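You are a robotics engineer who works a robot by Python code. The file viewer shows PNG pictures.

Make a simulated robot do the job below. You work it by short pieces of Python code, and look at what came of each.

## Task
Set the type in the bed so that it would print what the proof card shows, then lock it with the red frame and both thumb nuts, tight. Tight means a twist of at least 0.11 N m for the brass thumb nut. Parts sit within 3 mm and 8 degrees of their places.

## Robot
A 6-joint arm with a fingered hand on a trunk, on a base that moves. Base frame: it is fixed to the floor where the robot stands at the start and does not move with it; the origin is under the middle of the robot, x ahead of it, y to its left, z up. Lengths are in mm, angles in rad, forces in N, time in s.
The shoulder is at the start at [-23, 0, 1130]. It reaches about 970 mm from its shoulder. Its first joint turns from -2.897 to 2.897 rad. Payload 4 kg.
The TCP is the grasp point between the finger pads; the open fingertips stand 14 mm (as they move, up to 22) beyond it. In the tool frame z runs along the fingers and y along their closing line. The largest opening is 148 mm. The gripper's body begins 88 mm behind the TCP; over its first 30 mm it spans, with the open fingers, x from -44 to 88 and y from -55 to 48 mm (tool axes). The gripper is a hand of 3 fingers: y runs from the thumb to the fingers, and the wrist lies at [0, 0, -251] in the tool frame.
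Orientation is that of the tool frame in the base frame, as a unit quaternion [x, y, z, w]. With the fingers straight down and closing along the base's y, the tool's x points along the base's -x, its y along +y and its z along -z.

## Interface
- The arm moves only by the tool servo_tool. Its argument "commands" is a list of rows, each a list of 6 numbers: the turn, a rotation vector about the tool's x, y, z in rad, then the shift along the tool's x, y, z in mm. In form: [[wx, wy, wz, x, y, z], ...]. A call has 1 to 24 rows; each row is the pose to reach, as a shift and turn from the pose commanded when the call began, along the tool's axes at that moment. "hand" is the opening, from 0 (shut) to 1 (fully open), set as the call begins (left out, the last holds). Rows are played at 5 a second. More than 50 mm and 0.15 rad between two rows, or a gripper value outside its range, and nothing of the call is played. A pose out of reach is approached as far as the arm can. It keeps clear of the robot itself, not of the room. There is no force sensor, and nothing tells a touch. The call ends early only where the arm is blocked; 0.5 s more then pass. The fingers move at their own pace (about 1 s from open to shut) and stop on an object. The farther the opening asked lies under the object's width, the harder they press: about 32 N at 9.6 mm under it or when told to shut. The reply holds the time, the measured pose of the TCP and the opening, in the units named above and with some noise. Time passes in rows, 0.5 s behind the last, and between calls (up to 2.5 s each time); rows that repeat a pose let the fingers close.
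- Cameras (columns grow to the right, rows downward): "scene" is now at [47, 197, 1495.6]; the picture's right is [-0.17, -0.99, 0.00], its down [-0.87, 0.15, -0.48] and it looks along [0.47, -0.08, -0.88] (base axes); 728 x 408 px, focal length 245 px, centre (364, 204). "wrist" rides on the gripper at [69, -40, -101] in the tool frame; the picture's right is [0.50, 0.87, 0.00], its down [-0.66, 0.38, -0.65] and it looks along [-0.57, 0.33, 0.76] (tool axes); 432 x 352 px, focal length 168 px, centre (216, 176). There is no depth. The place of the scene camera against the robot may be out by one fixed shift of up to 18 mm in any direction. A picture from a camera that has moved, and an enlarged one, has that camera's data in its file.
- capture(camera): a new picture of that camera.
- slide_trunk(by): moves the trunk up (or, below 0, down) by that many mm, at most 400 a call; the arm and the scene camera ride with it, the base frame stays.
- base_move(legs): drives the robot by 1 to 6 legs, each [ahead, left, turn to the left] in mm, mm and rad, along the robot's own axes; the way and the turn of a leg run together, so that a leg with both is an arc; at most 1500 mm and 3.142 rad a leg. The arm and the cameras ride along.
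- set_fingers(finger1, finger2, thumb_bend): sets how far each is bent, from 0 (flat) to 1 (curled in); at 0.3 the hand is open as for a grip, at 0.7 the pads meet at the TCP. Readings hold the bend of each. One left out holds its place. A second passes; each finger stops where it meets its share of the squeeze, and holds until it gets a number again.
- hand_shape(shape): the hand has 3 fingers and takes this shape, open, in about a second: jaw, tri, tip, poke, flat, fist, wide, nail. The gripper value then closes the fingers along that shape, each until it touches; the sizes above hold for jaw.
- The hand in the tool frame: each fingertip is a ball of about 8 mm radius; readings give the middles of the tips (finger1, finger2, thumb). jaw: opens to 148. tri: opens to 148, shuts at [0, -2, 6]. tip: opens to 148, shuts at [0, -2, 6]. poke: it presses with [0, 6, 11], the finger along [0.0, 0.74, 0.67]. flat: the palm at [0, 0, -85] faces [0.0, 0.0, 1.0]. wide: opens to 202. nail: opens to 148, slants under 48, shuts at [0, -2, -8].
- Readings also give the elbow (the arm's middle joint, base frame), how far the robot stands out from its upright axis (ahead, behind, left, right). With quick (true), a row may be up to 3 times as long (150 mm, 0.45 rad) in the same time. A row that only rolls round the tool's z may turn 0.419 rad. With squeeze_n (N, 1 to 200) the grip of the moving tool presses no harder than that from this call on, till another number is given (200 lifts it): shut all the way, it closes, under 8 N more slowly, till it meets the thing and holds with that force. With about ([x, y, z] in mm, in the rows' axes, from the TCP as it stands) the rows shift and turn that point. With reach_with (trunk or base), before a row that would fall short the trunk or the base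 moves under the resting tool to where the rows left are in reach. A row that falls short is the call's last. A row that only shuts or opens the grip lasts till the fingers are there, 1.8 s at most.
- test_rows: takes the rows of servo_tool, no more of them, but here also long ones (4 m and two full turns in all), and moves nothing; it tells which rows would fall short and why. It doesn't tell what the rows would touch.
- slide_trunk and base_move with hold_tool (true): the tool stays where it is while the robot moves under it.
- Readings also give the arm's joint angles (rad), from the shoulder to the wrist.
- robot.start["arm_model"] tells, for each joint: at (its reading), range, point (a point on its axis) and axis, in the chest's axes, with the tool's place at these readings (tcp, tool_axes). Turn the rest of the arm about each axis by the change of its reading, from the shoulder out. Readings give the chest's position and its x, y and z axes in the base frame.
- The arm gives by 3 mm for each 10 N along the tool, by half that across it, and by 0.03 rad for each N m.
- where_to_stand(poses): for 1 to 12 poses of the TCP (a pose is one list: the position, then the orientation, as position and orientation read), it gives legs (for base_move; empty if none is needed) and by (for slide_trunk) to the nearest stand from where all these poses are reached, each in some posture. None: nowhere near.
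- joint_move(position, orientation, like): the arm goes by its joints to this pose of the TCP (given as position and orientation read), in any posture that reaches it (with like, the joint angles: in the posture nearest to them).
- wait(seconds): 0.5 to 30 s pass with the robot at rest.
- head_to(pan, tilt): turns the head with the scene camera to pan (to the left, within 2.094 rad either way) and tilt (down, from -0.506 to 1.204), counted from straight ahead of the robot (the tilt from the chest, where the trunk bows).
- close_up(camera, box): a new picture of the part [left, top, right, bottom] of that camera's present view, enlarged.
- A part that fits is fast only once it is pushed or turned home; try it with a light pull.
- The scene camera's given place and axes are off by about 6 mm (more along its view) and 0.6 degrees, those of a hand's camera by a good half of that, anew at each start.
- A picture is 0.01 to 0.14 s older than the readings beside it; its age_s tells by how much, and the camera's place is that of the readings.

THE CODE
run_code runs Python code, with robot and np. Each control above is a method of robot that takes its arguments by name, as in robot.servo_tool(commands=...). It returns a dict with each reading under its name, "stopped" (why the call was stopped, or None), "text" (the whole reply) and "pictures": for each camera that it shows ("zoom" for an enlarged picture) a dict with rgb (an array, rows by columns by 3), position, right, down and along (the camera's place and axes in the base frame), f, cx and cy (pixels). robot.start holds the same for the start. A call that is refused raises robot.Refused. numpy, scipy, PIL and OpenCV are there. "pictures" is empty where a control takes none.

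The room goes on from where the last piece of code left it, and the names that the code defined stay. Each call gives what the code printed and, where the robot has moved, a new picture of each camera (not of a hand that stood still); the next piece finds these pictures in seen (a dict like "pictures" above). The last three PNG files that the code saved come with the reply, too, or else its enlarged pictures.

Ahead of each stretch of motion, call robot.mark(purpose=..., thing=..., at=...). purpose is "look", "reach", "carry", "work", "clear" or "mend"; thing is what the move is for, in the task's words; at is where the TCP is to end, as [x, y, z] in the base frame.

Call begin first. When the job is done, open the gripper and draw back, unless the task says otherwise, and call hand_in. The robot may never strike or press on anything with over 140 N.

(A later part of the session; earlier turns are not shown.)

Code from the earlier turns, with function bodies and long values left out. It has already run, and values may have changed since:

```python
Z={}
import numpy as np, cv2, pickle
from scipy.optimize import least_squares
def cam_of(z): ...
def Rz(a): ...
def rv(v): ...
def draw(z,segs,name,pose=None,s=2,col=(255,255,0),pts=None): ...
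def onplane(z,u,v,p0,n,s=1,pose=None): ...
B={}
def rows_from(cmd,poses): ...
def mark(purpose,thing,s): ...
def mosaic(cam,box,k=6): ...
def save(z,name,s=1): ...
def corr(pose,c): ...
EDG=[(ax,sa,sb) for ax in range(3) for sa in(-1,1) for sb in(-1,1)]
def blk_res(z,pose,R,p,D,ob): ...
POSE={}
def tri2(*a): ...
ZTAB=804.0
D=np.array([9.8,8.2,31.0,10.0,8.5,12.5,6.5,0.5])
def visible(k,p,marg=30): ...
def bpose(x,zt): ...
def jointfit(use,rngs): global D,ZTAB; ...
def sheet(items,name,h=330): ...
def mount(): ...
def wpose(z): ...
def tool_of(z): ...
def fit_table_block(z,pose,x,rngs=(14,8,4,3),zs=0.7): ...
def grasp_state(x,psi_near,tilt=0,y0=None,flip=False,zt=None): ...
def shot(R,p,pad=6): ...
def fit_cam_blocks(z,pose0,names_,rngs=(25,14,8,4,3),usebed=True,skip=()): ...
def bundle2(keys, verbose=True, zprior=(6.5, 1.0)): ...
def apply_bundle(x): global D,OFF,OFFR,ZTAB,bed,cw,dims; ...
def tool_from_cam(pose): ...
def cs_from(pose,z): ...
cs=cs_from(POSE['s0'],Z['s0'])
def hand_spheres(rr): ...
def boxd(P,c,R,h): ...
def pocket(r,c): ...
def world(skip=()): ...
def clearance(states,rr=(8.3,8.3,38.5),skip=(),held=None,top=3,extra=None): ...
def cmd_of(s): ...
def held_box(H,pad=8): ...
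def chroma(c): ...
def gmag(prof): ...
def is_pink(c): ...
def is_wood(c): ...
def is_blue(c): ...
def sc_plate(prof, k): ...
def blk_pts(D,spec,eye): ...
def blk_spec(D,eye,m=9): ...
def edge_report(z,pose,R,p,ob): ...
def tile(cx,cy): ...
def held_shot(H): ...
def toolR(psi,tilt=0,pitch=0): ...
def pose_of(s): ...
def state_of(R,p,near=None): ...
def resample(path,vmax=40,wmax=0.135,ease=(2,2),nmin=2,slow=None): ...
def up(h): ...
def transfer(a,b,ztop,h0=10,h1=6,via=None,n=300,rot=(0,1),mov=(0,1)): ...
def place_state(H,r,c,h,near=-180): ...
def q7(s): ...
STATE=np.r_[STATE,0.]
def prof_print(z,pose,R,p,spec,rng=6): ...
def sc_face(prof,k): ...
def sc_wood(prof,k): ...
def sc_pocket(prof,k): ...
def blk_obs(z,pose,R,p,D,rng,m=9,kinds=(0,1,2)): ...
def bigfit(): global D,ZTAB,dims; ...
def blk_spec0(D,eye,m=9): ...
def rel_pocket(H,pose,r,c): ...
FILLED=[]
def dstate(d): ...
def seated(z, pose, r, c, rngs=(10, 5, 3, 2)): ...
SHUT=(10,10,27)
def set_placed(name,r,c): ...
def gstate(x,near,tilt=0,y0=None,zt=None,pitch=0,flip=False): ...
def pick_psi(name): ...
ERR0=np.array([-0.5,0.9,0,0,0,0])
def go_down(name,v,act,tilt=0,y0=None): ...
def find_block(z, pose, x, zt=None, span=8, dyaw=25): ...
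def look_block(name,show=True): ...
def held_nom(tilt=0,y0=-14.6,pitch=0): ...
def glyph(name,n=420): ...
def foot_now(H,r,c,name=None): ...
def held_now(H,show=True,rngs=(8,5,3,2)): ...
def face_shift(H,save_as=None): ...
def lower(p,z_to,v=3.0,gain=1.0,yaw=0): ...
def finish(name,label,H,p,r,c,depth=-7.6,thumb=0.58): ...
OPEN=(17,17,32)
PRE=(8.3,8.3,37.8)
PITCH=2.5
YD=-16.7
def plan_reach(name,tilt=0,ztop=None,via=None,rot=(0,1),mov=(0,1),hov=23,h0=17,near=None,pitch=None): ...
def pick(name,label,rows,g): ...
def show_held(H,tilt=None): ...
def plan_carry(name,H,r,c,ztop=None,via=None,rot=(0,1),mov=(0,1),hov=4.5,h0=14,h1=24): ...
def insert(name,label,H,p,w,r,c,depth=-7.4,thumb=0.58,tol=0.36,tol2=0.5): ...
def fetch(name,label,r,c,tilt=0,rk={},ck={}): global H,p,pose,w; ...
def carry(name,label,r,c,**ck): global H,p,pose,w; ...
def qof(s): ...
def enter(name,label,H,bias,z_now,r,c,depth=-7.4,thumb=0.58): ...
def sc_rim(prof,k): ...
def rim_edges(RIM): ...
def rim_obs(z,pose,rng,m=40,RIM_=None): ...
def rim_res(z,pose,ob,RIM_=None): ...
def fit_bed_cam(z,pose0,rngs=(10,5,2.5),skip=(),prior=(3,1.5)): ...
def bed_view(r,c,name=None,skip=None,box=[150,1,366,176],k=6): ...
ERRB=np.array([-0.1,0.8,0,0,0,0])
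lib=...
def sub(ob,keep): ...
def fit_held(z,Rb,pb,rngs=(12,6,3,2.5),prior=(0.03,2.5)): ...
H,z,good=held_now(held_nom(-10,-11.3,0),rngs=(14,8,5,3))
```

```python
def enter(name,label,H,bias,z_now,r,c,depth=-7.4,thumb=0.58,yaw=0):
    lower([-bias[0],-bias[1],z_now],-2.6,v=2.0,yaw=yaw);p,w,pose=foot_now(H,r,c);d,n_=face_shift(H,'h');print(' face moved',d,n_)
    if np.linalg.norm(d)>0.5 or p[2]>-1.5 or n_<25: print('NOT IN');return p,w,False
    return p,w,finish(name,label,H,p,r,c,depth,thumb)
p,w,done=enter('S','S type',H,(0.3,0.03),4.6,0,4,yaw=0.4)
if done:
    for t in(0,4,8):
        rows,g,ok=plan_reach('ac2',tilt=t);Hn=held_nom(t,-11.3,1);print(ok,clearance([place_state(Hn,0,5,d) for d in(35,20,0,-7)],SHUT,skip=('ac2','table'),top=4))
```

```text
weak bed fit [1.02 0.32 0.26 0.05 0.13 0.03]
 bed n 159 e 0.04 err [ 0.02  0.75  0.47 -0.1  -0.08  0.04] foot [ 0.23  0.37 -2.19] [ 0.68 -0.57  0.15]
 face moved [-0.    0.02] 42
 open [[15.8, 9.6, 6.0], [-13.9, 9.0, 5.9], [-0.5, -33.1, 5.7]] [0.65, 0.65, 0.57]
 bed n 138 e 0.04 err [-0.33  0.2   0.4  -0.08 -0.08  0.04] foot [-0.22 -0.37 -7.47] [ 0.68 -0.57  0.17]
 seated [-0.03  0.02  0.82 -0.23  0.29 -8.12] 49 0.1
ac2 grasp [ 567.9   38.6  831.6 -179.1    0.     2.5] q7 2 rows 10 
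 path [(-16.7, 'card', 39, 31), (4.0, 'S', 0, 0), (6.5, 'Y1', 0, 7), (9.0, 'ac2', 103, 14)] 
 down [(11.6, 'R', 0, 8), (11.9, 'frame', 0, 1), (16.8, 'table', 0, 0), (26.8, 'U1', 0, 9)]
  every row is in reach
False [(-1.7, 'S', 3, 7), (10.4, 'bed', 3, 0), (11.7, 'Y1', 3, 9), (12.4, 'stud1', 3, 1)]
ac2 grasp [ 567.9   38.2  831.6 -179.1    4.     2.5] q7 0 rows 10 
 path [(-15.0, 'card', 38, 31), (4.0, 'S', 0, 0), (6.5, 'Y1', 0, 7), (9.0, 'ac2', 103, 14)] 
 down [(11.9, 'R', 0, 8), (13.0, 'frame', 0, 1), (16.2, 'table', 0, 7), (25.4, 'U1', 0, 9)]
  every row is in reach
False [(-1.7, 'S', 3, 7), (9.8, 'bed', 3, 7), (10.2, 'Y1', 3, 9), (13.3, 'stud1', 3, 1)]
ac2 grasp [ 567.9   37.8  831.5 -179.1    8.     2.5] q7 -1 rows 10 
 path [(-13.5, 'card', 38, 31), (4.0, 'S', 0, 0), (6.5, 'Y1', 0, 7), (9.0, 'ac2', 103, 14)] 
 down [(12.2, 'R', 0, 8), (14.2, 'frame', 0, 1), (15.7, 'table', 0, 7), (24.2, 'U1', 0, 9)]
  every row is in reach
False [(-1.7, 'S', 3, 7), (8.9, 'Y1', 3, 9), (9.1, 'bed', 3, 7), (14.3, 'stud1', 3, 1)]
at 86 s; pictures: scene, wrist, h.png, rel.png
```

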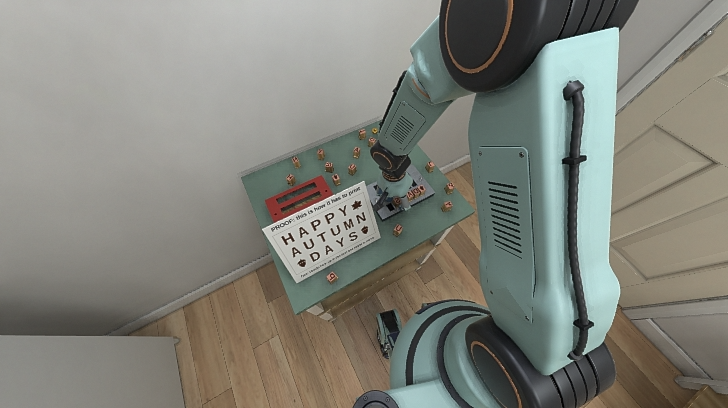

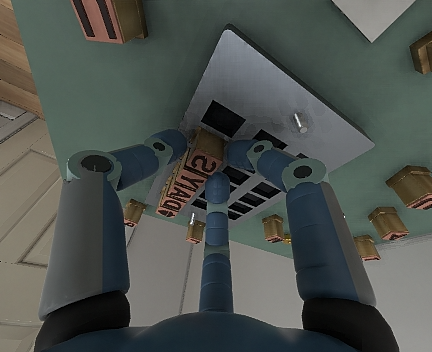

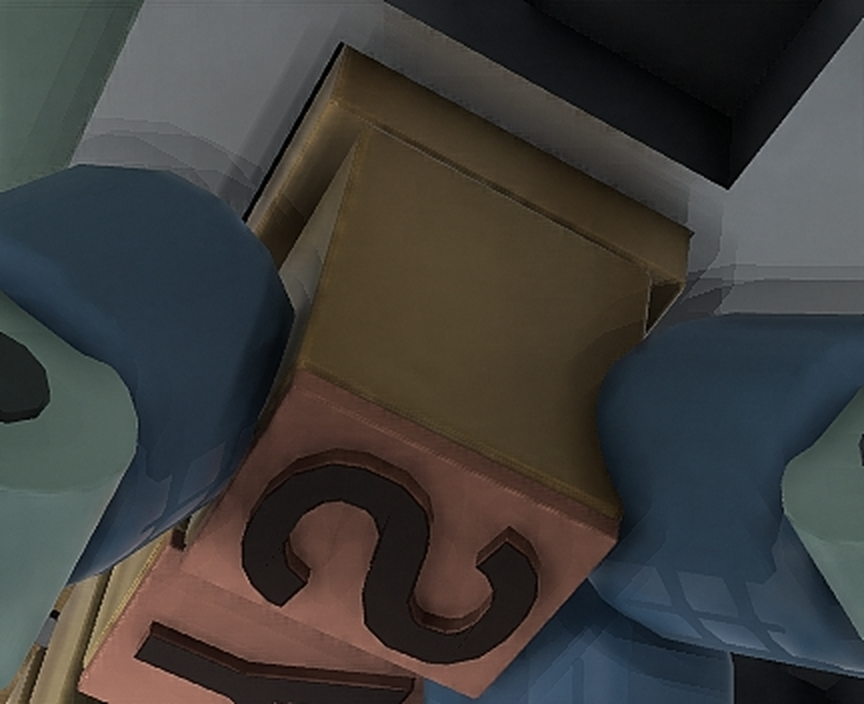

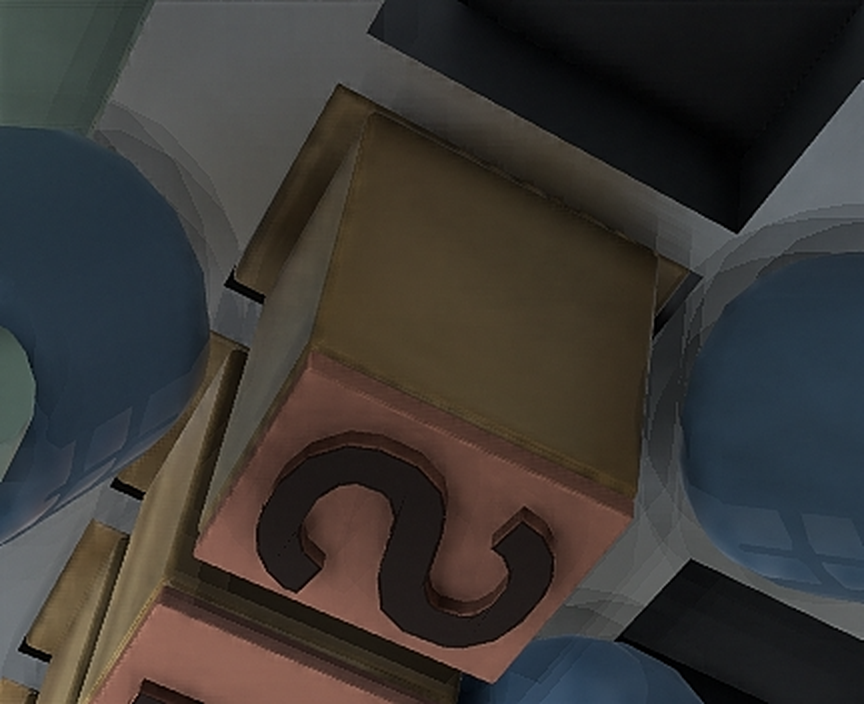

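```python
lib=r'''
def transfer(a,b,ztop,h0=10,h1=6,via=None,n=300,rot=(0,1),mov=(0,1)):
    a=np.array(a,float);b=np.array(b,float);t=np.linspace(0,1,n)
    def ss(u):u=np.clip(u,0,1);return u*u*(3-2*u)
    za,zb=a[2]+h0,b[2]+h1;ztop=max(ztop,za,zb)
    z=ztop-(ztop-za)*np.clip(1-t/0.3,0,1)**2.2-(ztop-zb)*np.clip(1-(1-t)/0.3,0,1)**2.2
    u=ss((t-mov[0])/(mov[1]-mov[0]))[:,None];w=ss((t-rot[0])/(rot[1]-rot[0]))[:,None]
    mid=np.c_[a[:2]*(1-u)+b[:2]*u,z,a[3:]*(1-w)+b[3:]*w]
    if via is not None:
        v=np.zeros(6);v[:2]=via[:2]
        if len(via)>2: v[3]=via[2]
        mid=mid+4*u*(1-u)*v
    return np.vstack([np.linspace(a,mid[0],12)[:-1],mid,np.linspace(mid[-1],b,12)[1:]])
def search(a,b,ztop,h0,h1,rr,skip,held,lift,want=14):
    C=[]
    for vx in(0,-30,30):
      for vy in(0,-25,-50,-80,-110):
        for vp in(0,25):
          for rot in((0,1),(0.25,1),(0,0.75)):
            for dz in(0,20,45):
                kw=dict(ztop=ztop+dz,h0=h0,h1=h1,via=(vx,vy,vp),rot=rot);P=transfer(a,b,n=60,**kw);d=np.diff(P,axis=0)
                C.append((np.linalg.norm(d[:,:3],axis=1).sum()+2.5*np.abs(d[:,3]).sum()+(8 if rot!=(0,1) else 0),kw))
    C.sort(key=lambda c:c[0])
    ends=[d for d,n_,_,_ in clearance([a,a+up(h0),b,b+up(h1)],rr,skip=skip,held=held,top=40) if n_ in('card','cardback')]
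    want=min(want,min(ends)-1.5);best=None
    for cost,kw in C:
        P=transfer(a,b,n=90,**kw);k=np.argmax(P[:,2]>a[2]+lift);cl=clearance(P[k:-11:2],rr,skip=skip,held=held,top=40)
        m=min(d-(want if n_ in('card','cardback') else 3.5) for d,n_,_,_ in cl)
        if m>=0: return kw
        if best is None or m>best[0]: best=(m,kw)
    print('no clear path; best',best);return best[1]
def reachable(S):
    return robot.test_rows(commands=rows_from(pose_of(STATE),[pose_of(s) for s in S]))['text'].split('\n')[0]
def thin(rows,n=20): return list(rows[np.unique(np.linspace(0,len(rows)-1,n).astype(int))])
def plan_reach(name,tilt=0,hov=23,h0=18,near=None,pitch=None,kw=None):
    pitch=PITCH if pitch is None else pitch
    g=gstate(B[name]['x'],pick_psi(name) if near is None else near,tilt,y0=YD,pitch=pitch);h=g+up(hov)-ERR0
    kw=kw or search(STATE+ERR0,h+ERR0,882,h0,1,OPEN,(),None,17)
    path=transfer(STATE,h,**kw);rows=resample(path,slow=(9,12,0.8),ease=(1,2))
    k=np.argmax(path[:,2]>STATE[2]+17);c1=clearance(path[k::3]+ERR0,OPEN,top=4)
    c2=clearance([g+up(d) for d in(0,5,10,15,23)],PRE,skip=(name,),top=4)
    print(name,'grasp',np.round(g,1),'q7 %.0f'%q7(g),'rows',len(rows),kw,'\n path',c1,'\n down',c2)
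    t=reachable(thin(rows)+[g]);print(' ',t)
    return rows,g,(c1[0][0]>3 and c2[0][0]>2.5 and 'every row' in t)
def plan_carry(name,H,r,c,hov=4.5,h0=14,h1=24,kw=None):
    tgt=place_state(H,r,c,hov)-ERRB
    kw=kw or search(STATE+ERR0,tgt+ERRB,892,h0,h1,SHUT,(name,'table'),H,8)
    path=transfer(STATE,tgt,**kw);rows=resample(path,slow=(9,5,0.8),ease=(1,2))
    k=np.argmax(path[:,2]>STATE[2]+8);k2=len(path)-12
    cl=clearance(path[k:k2:3]+ERRB,SHUT,skip=(name,'table'),held=H,top=4)
    c2=clearance([place_state(H,r,c,d) for d in(30,20,10,4,0,-4,-7)],SHUT,skip=(name,'table'),top=5)
    print(name,'to',(r,c),np.round(tgt,1),'rows',len(rows),kw,'\n path',cl,'\n down',c2)
    t=reachable(thin(rows));print(' ',t)
    return rows,(cl[0][0]>3 and 'every row' in t and all(d>3 or n_ in B for d,n_,_,_ in c2))
def bed_view(r,c,name=None,skip=None,box=[130,1,418,176],k=6):
    z=mosaic('wrist',box,k=k)
    sk=list(FILLED)+[(r,c)] if skip is None else skip
    cc,ob,e=fit_bed_cam(z,wpose(z),(20,10,4,2.5),skip=sk,prior=(10,5))
    pose=corr(wpose(z),cc)
    if name: Z[name]=z;POSE[name]=pose
    if max(ob['sd'][3:])>0.15: print(' weak bed fit',ob['sd'])
    return z,pose,len(ob['e'])+ob['nr'],e
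'''
open('lib16.py','w').write(lib);exec(lib)
Hn=held_nom(3,-11.3,1);print(clearance([place_state(Hn,0,5,d) for d in(35,20,0,-7)],SHUT,skip=('ac2','table'),top=6))
ERRB=np.array([-0.05,1.2,0,0,0,0])
ok=fetch('ac2','acorn type',0,5,tilt=3,rk=dict(pitch=3))
```

```text
[(-1.7, 'S', 3, 7), (9.9, 'bed', 3, 7), (10.6, 'Y1', 3, 9), (13.1, 'stud1', 3, 1), (23.1, 'card', 3, 31), (28.0, 'A1', 3, 9)]
ac2 grasp [ 568.    38.3  831.4 -179.1    3.     3. ] q7 1 rows 11 {'ztop': 882, 'h0': 18, 'h1': 1, 'via': (0, -80, 0), 'rot': (0, 1)} 
 path [(4.6, 'S', 0, 0), (7.4, 'Y1', 0, 7), (9.1, 'ac2', 103, 14), (17.0, 'R', 103, 7)] 
 down [(11.8, 'R', 0, 8), (12.6, 'frame', 0, 1), (16.2, 'table', 0, 7), (25.7, 'U1', 0, 9)]
  every row is in reach
 ac2 seen (0.99): shift [ 0.77 -0.05] dz 0.42 dyaw -0.1  e 0.11 n 64/71 in tool [ -1.11 -16.45  28.97]
 ac2 seen (0.99): shift [-1.43 -1.32] dz -0.34 dyaw -0.6  e 0.20 n 62/72 in tool [ -0.23 -14.54   6.71]
 shut [[6.5, 5.4, 5.0], [-7.0, 5.8, 5.9], [-0.1, -26.4, 5.5]] 18.8
 grip grip pt [ -0.25 -10.74   6.43] rot [-3.06 -0.72 -0.25] e 0.14 n 70
ac2 to (0, 5) [ 384.1  -65.1  857.4 -180.3    3.1    0.7] rows 12 {'ztop': 912, 'h0': 14, 'h1': 24, 'via': (0, 0, 0), 'rot': (0, 1)} 
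 path [(7.9, 'S', 100, 39), (15.3, 'R', 0, 8), (17.8, 'frame', 0, 1), (20.4, 'card', 52, 18)] 
 down [(-1.9, 'S', 5, 7), (10.4, 'bed', 6, 7), (10.7, 'Y1', 6, 9), (13.7, 'stud1', 6, 1), (24.5, 'card', 6, 31)]
  every row is in reach
 held grip pt [ -0.49 -11.14   6.53] rot [-1.76 -1.26 -0.71] e 0.13 n 74 [13, 9]
 weak bed fit [6.13 5.54 3.61 0.94 0.95 0.56]
 bed n 78 e 0.02 err [-0.4   0.59 -0.73  0.24 -0.   -0.13] foot [-0.41 -0.3   3.64] [ 1.29 -0.65 -0.24]
at 95 s; pictures: scene, wrist, look.png, grip.png, h.png
```

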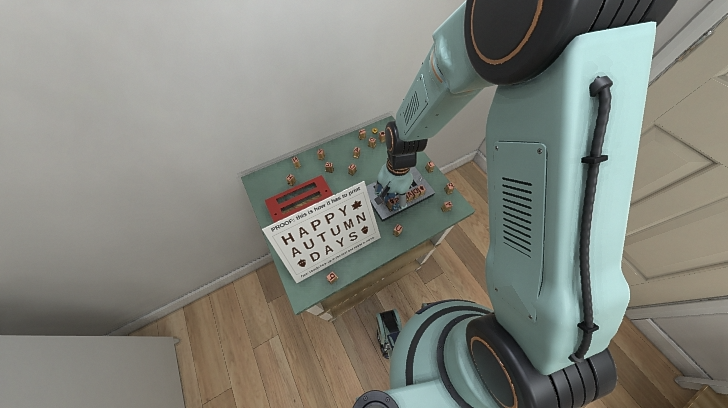

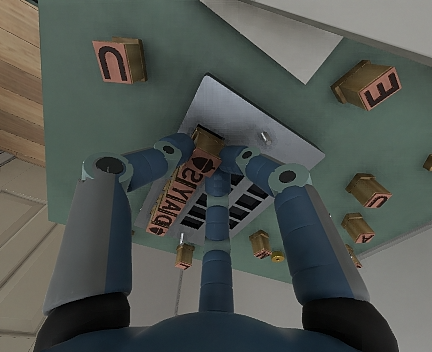

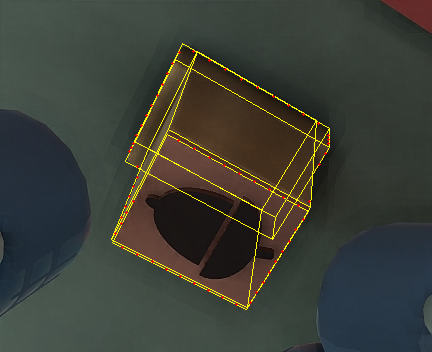

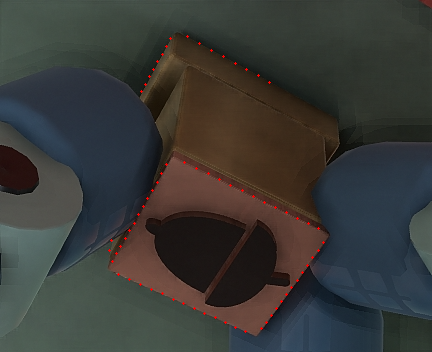

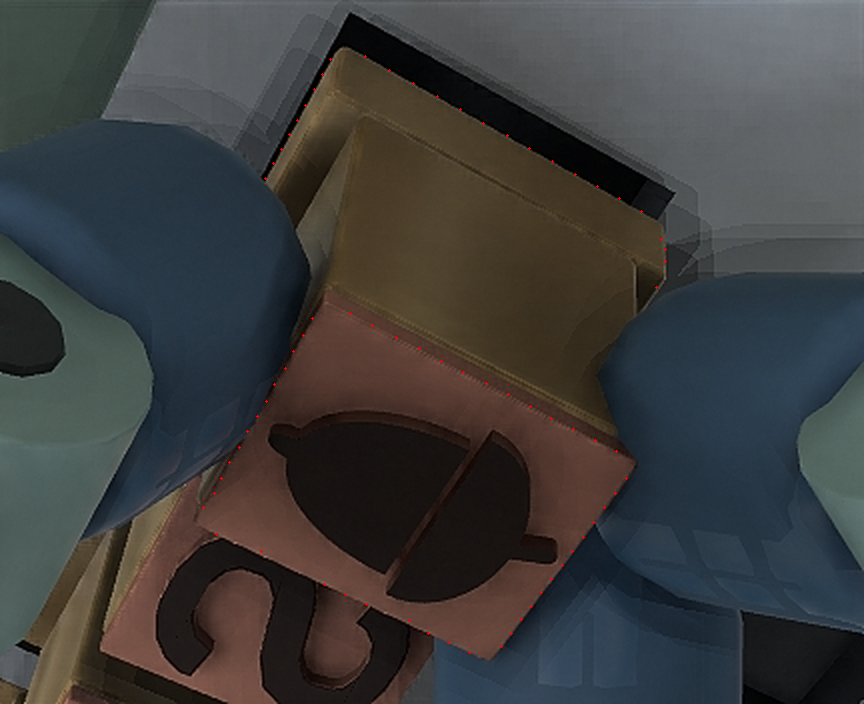

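```python
lib=r'''
def bed_view(r,c,name=None,skip=None,box=None,k=6):
    if box is None: box=[130,1,418,176] if c<4 else [125,60,341,234]
    z=mosaic('wrist',box,k=k)
    sk=list(FILLED) if skip is None else skip
    cc,ob,e=fit_bed_cam(z,wpose(z),(14,8,4,2.5),skip=sk,prior=(2.5,3))
    pose=corr(wpose(z),cc)
    if name: Z[name]=z;POSE[name]=pose
    if max(ob['sd'][3:])>0.15: print(' weak bed fit',ob['sd'])
    global LASTBV;LASTBV=(z,pose,ob)
    return z,pose,len(ob['e'])+ob['nr'],e
'''
open('lib17.py','w').write(lib);exec(lib)
p,w,pose=foot_now(H,0,5);z,_,ob=LASTBV;print(ob['sd'])
draw(z,[],'bv',pose,s=1,pts=np.vstack([ob['f'],rim_obs(z,pose,2.5,60)['f']]))
```

```text
bed n 288 e 0.04 err [-0.32  0.54 -0.57  0.22  0.1   0.01] foot [-0.41 -0.27  3.83] [ 1.4  -0.52 -0.26]
[0.3  0.2  0.13 0.04 0.06 0.02]
at 95 s; pictures: bv.png
```

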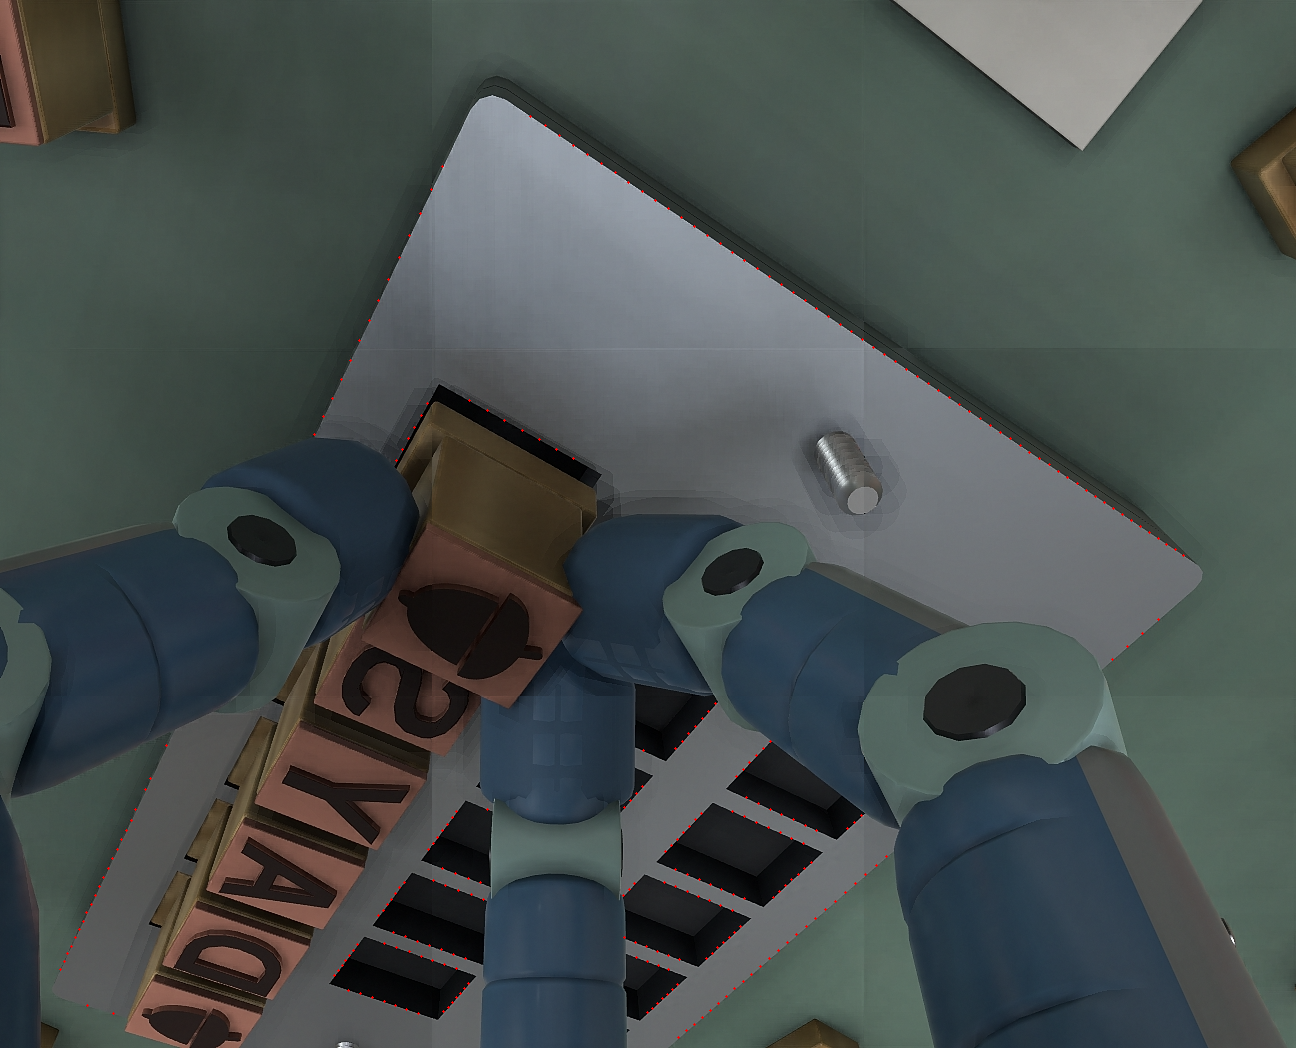

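```python
p,w,done=enter('ac2','acorn type',H,(0.28,0.03),4.3,0,5)
```

```text
bed n 281 e 0.03 err [-0.17  0.45  0.23  0.22  0.08 -0.06] foot [ 0.06 -0.35 -2.28] [ 1.38 -0.59 -0.25]
 face moved [-0.03  0.04] 44
 open [[13.4, 9.5, 6.6], [-13.7, 9.4, 6.2], [-0.3, -33.1, 6.3]] [0.66, 0.65, 0.57]
 bed n 301 e 0.04 err [-0.85  0.74  0.81  0.22  0.08 -0.04] foot [-0.67  0.12 -6.82] [ 1.38 -0.56 -0.26]
 seated [-0.2   0.04  0.72 -0.21  0.08 -8.36] 50 0.1
at 98 s; pictures: scene, wrist, h.png, rel.png
```

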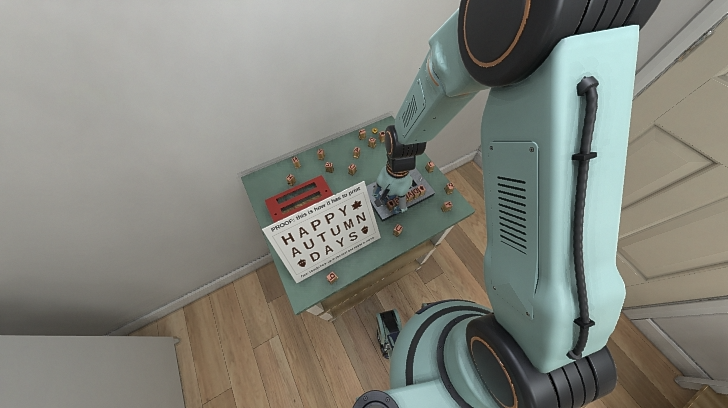

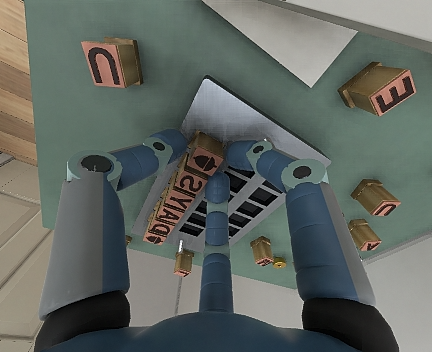

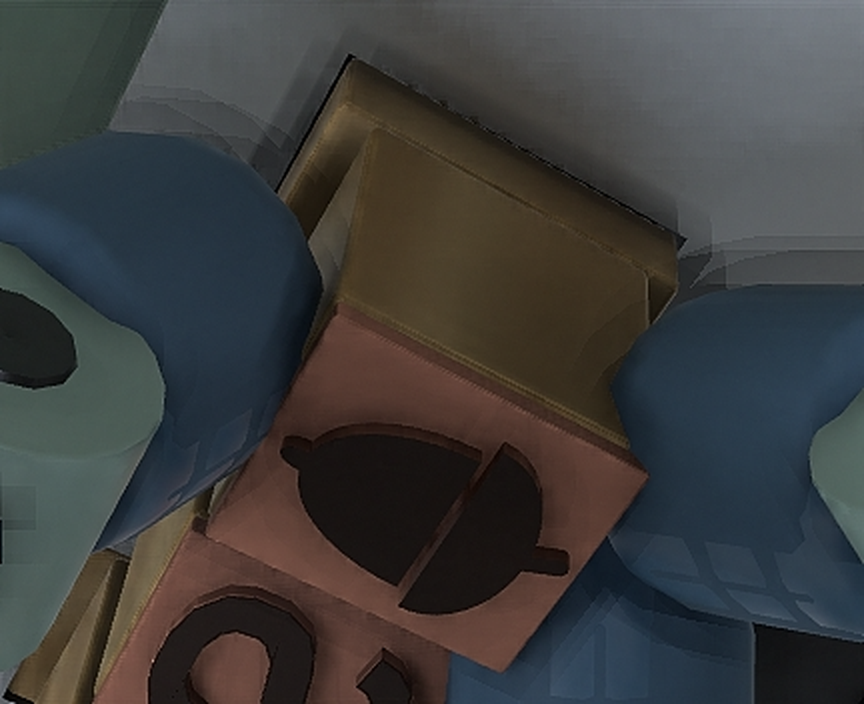

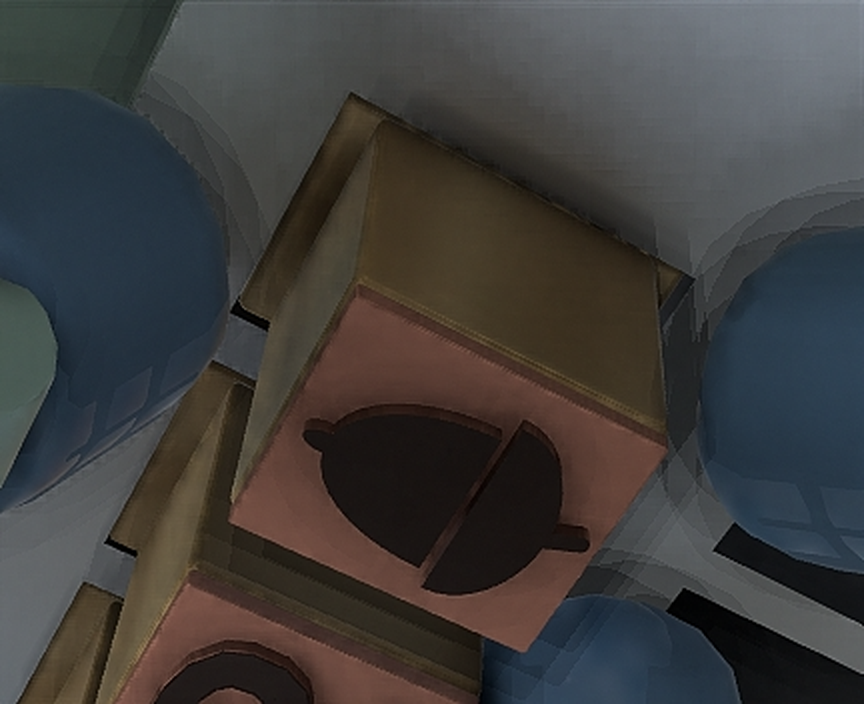

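```python
z=mosaic('wrist',[60,105,204,192]);Z['th']=z;save(z,'th',1.6)
Rb,pb=Rz(-1.91),np.array([501.4,93.52,ZTAB]);ps=corr(cam_of(Z['s5']),cs)
for nm,u,v_,xx in[('DIP',277,443,-10),('PIP',160,325,-11),('back',243,475,0),('back',258,503,0),('back',275,525,0),('back',296,539,0),('bottom',322,544,0),('corner',385,423,8.74),('corner',376,512,-8.74)]:
    X=onplane(Z['s5'],u,v_,pb+Rb@[0,xx,0],Rb[:,1],1.5,ps);print(nm,Rb.T@(X-pb))
```

```text
DIP [-22.47 -10.    49.09]
PIP [-40.98 -11.    76.97]
back [-29.58  -0.    25.11]
back [-27.02  -0.    17.8 ]
back [-24.1    0.    12.19]
back [-20.5  -0.    9. ]
bottom [-16.07   0.     8.6 ]
corner [-7.42  8.74 32.79]
corner [-6.2  -8.74 32.26]
at 98 s; pictures: th.png
```

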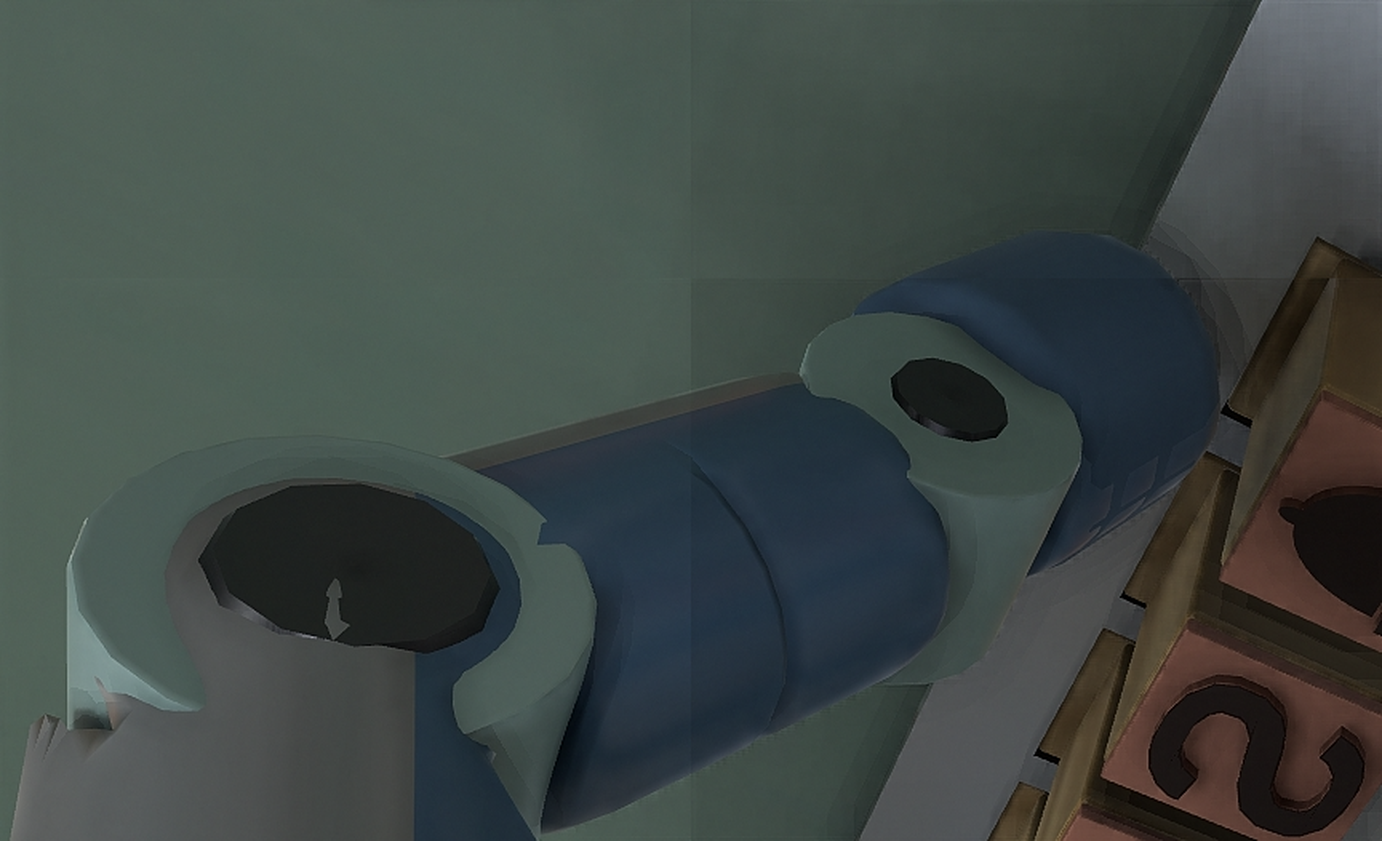

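```python
GH=27.5;PITCH=3.5;ERRB=np.array([-0.15,1.05,0,0,0,0])
ok=fetch('A2','A type',1,0)
```

```text
A2 grasp [ 631.   -92.2  831.8 -232.1    0.     3.5] q7 42 rows 13 {'ztop': 882, 'h0': 18, 'h1': 1, 'via': (0, -25, 0), 'rot': (0.25, 1)} 
 path [(5.5, 'S', 0, 7), (6.7, 'ac2', 0, 7), (9.7, 'A2', 103, 14), (16.5, 'Y1', 0, 7)] 
 down [(16.3, 'O', 0, 9), (16.9, 'table', 0, 0), (28.1, 'U1', 0, 16), (34.3, 'T', 0, 2)]
  every row is in reach
 A2 seen (0.99): shift [-0.79 -0.84] dz -1.19 dyaw -0.3  e 0.31 n 59/71 in tool [  0.22 -15.69  29.58]
 A2 seen (0.98): shift [ 0.81 -0.08] dz -1.47 dyaw 0.1  e 0.21 n 65/72 in tool [  0.06 -15.27   6.15]
 shut [[7.2, 6.4, 7.7], [-6.6, 5.9, 6.4], [0.0, -27.0, 7.4]] 18.5
 grip grip pt [  0.01 -11.29   6.14] rot [-0.14 -1.74  0.75] e 0.11 n 73
A2 to (1, 0) [ 423.8 -178.4  857.4 -181.3    0.1    1.7] rows 13 {'ztop': 892, 'h0': 14, 'h1': 24, 'via': (-30, -25, 0), 'rot': (0, 1)} 
 path [(17.4, 'ac1', 100, 36), (18.5, 'D', 100, 38), (21.4, 'O', 0, 9), (22.0, 'stud-1', 100, 39)] 
 down [(0.4, 'ac1', 6, 15), (7.0, 'D', 6, 15), (10.8, 'bed', 6, 7), (13.2, 'stud-1', 6, 7), (27.5, 'A1', 6, 15)]
  every row is in reach
 held grip pt [  0.08 -11.72   5.84] rot [-0.86 -2.36 -0.  ] e 0.18 n 79 [13, 9]
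 bed n 314 e 0.11 err [ 0.46 -0.16  0.42 -0.29  0.24 -0.  ] foot [ 0.5  -1.28  5.24] [-0.5  -0.61 -1.05]
at 108 s; pictures: scene, wrist, look.png, grip.png, h.png
```

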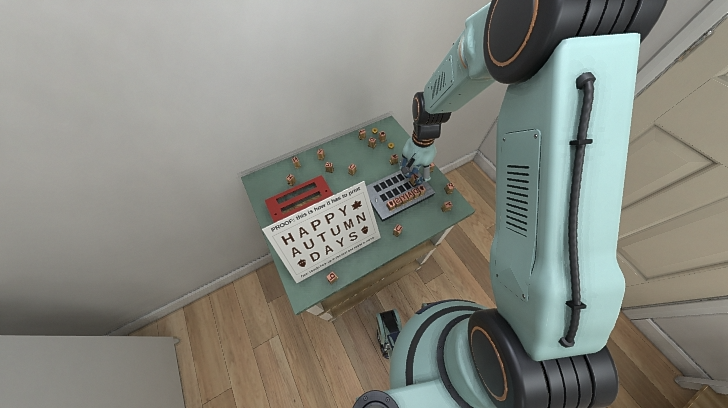

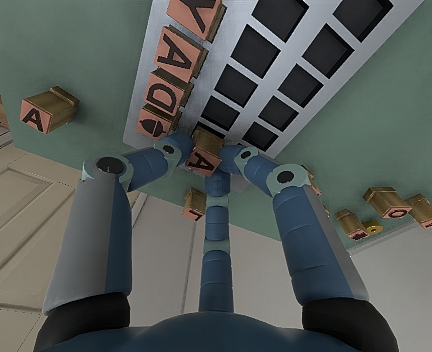

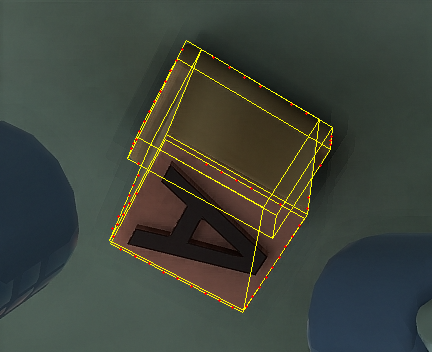

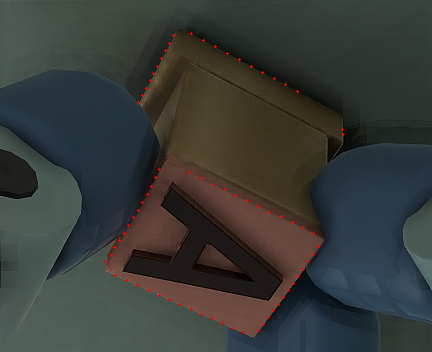

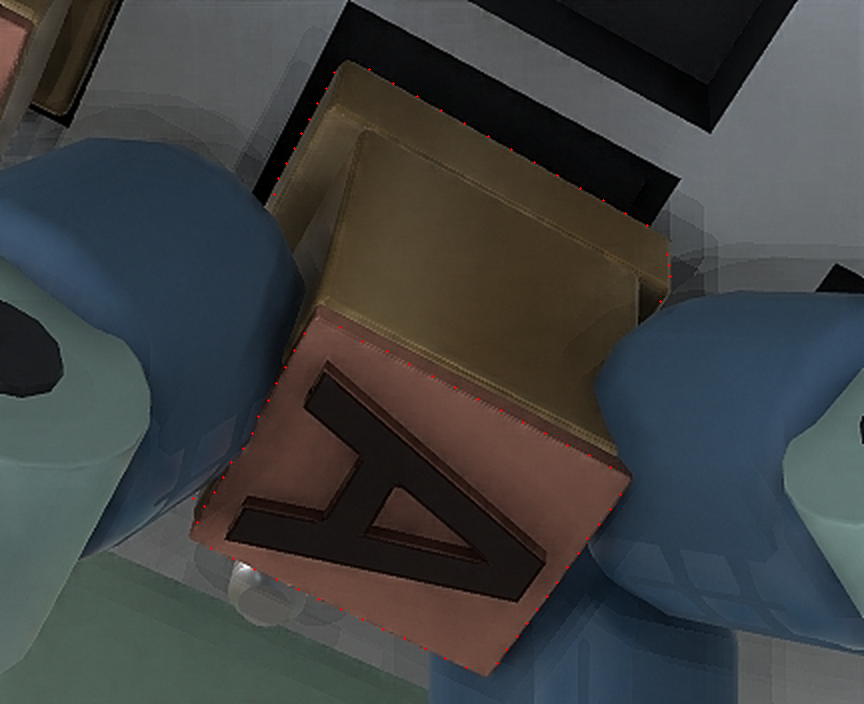

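```python
lower([0.3,-0.85,4.9],1.5,v=1.8,yaw=w[2]);p,w,pose=foot_now(H,1,0);save(held_shot(H),'h',1.5)
```

```text
bed n 302 e 0.11 err [ 0.82  0.68  0.67  0.    0.22 -0.01] foot [0.56 0.12 2.08] [-0.51 -0.63  0.3 ]
at 109 s; pictures: scene, wrist, h.png
```

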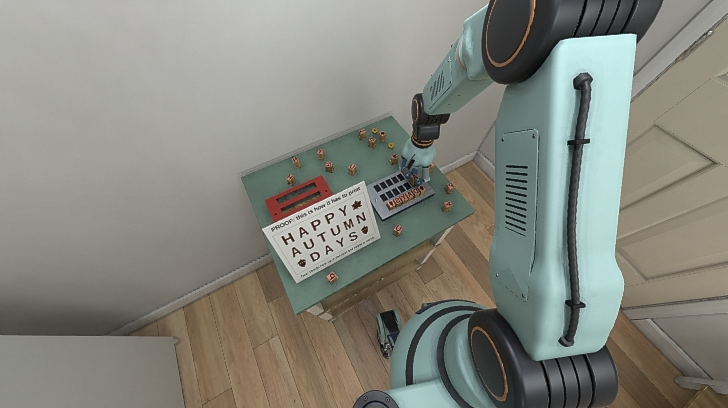

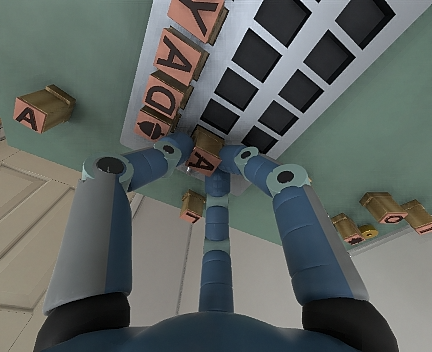

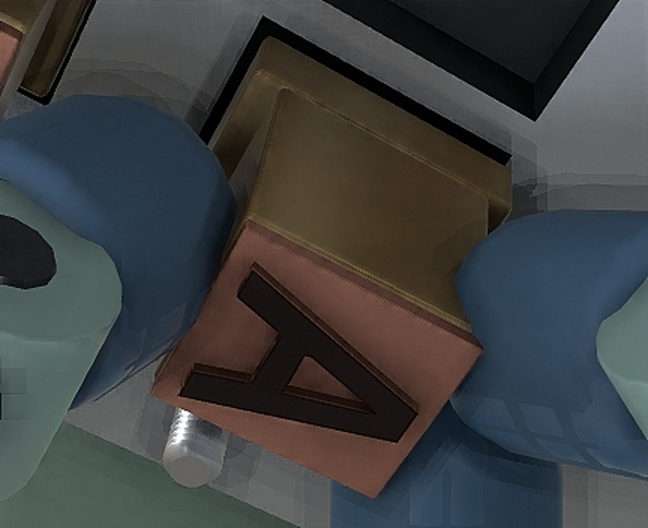

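```python
def enter2(H,bias,z_now,r,c,yaw=0,depth=-3.9):
    lower([-bias[0],-bias[1],z_now],depth,v=2.0,yaw=yaw);p,w,pose=foot_now(H,r,c);d,n_=face_shift(H,'h');print(' face moved',d,n_)
    good=np.linalg.norm(d)<0.6 and p[2]<-2.6 and n_>=25
    if not good: print('NOT IN')
    return p,w,good
def release(name,label,H,r,c,thumb=0.595):
    mark('clear',label,STATE+up(25))
    rr=robot.set_fingers(finger1=0.655,finger2=0.655,thumb_bend=thumb);print(' open',rr['fingertips'],rr['bend'])
    p,w,pose=foot_now(H,r,c);z=held_shot(H);save(z,'rel',2)
    s=seated(z,pose,r,c,rngs=(16,10,5,3,2));print(' seated',*s)
    if abs(s[0][5]+8.3)<0.7 and s[1]>25: set_placed(name,r,c);return True
    print('NOT SEATED?');return False
p,w,good=enter2(H,(-0.15,0),1.7,1,0)
save(tile(160,125),'gap',2)
```

```text
bed n 281 e 0.12 err [-0.16  0.29  0.51 -0.04  0.24  0.  ] foot [-0.57 -0.25 -3.67] [-0.5  -0.62  0.25]
 face moved [-0.05  0.06] 44
at 110 s; pictures: scene, wrist, h.png, gap.png
```

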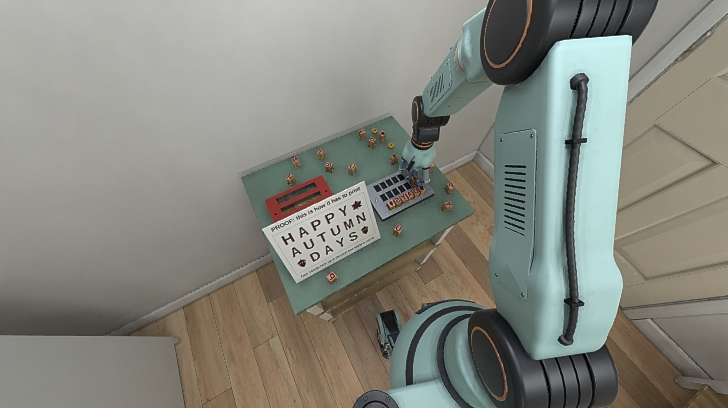

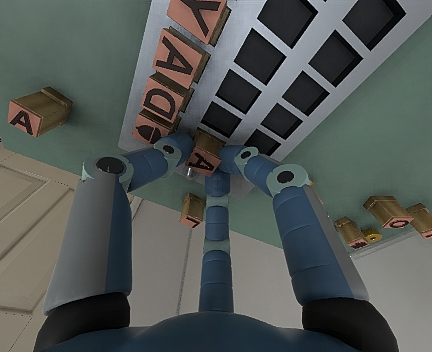

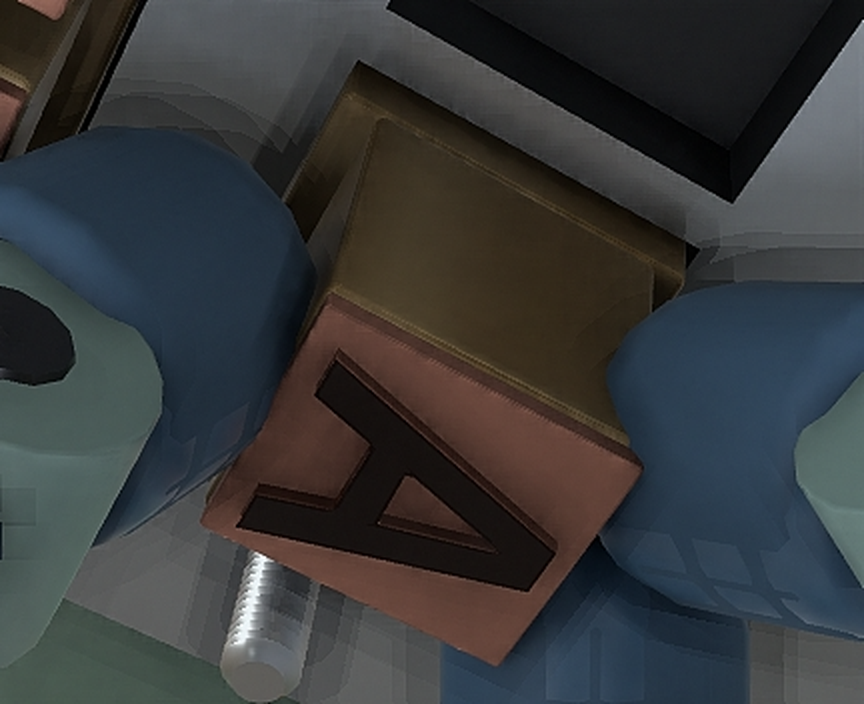

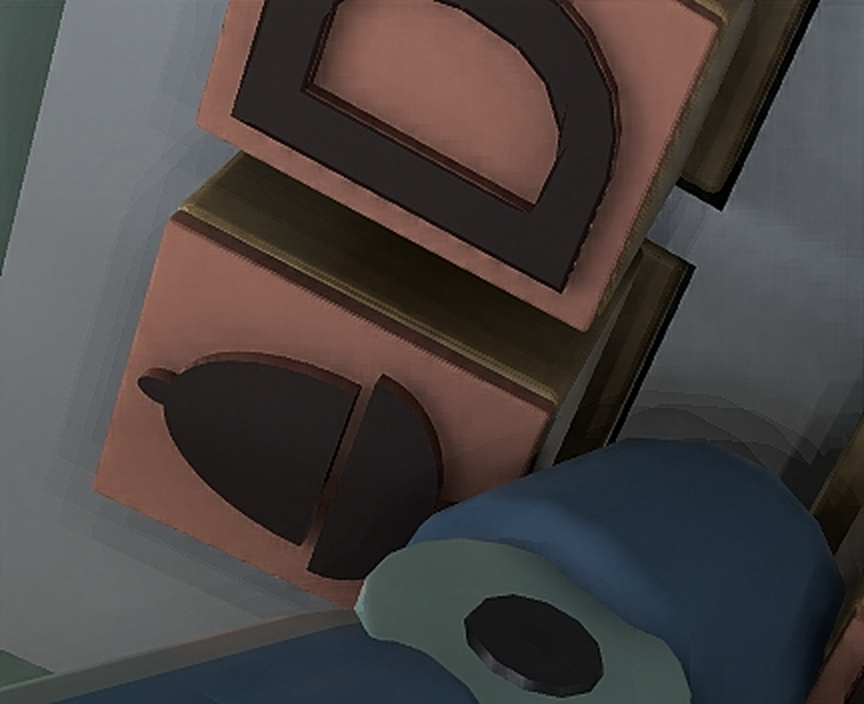

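```python
done=release('A2','A type',H,1,0)
z=tile(160,125);save(z,'gap',2);print('neighbour',seated(z,LASTBV[1],0,0))
```

```text
open [[13.1, 7.7, 6.1], [-14.4, 8.6, 6.3], [0.5, -29.6, 7.2]] [0.66, 0.66, 0.59]
 bed n 277 e 0.12 err [-0.14  0.46  0.63 -0.04  0.23 -0.  ] foot [-0.55 -0.09 -3.55] [-0.5  -0.62  0.26]
 seated [-0.13 -0.02  0.62 -0.17  0.09 -8.39] 49 0.12
neighbour (array([-0.72, -0.23,  0.23, -0.25, -0.98, -8.95]), 32, np.float64(0.08))
at 111 s; pictures: scene, wrist, rel.png, gap.png
```

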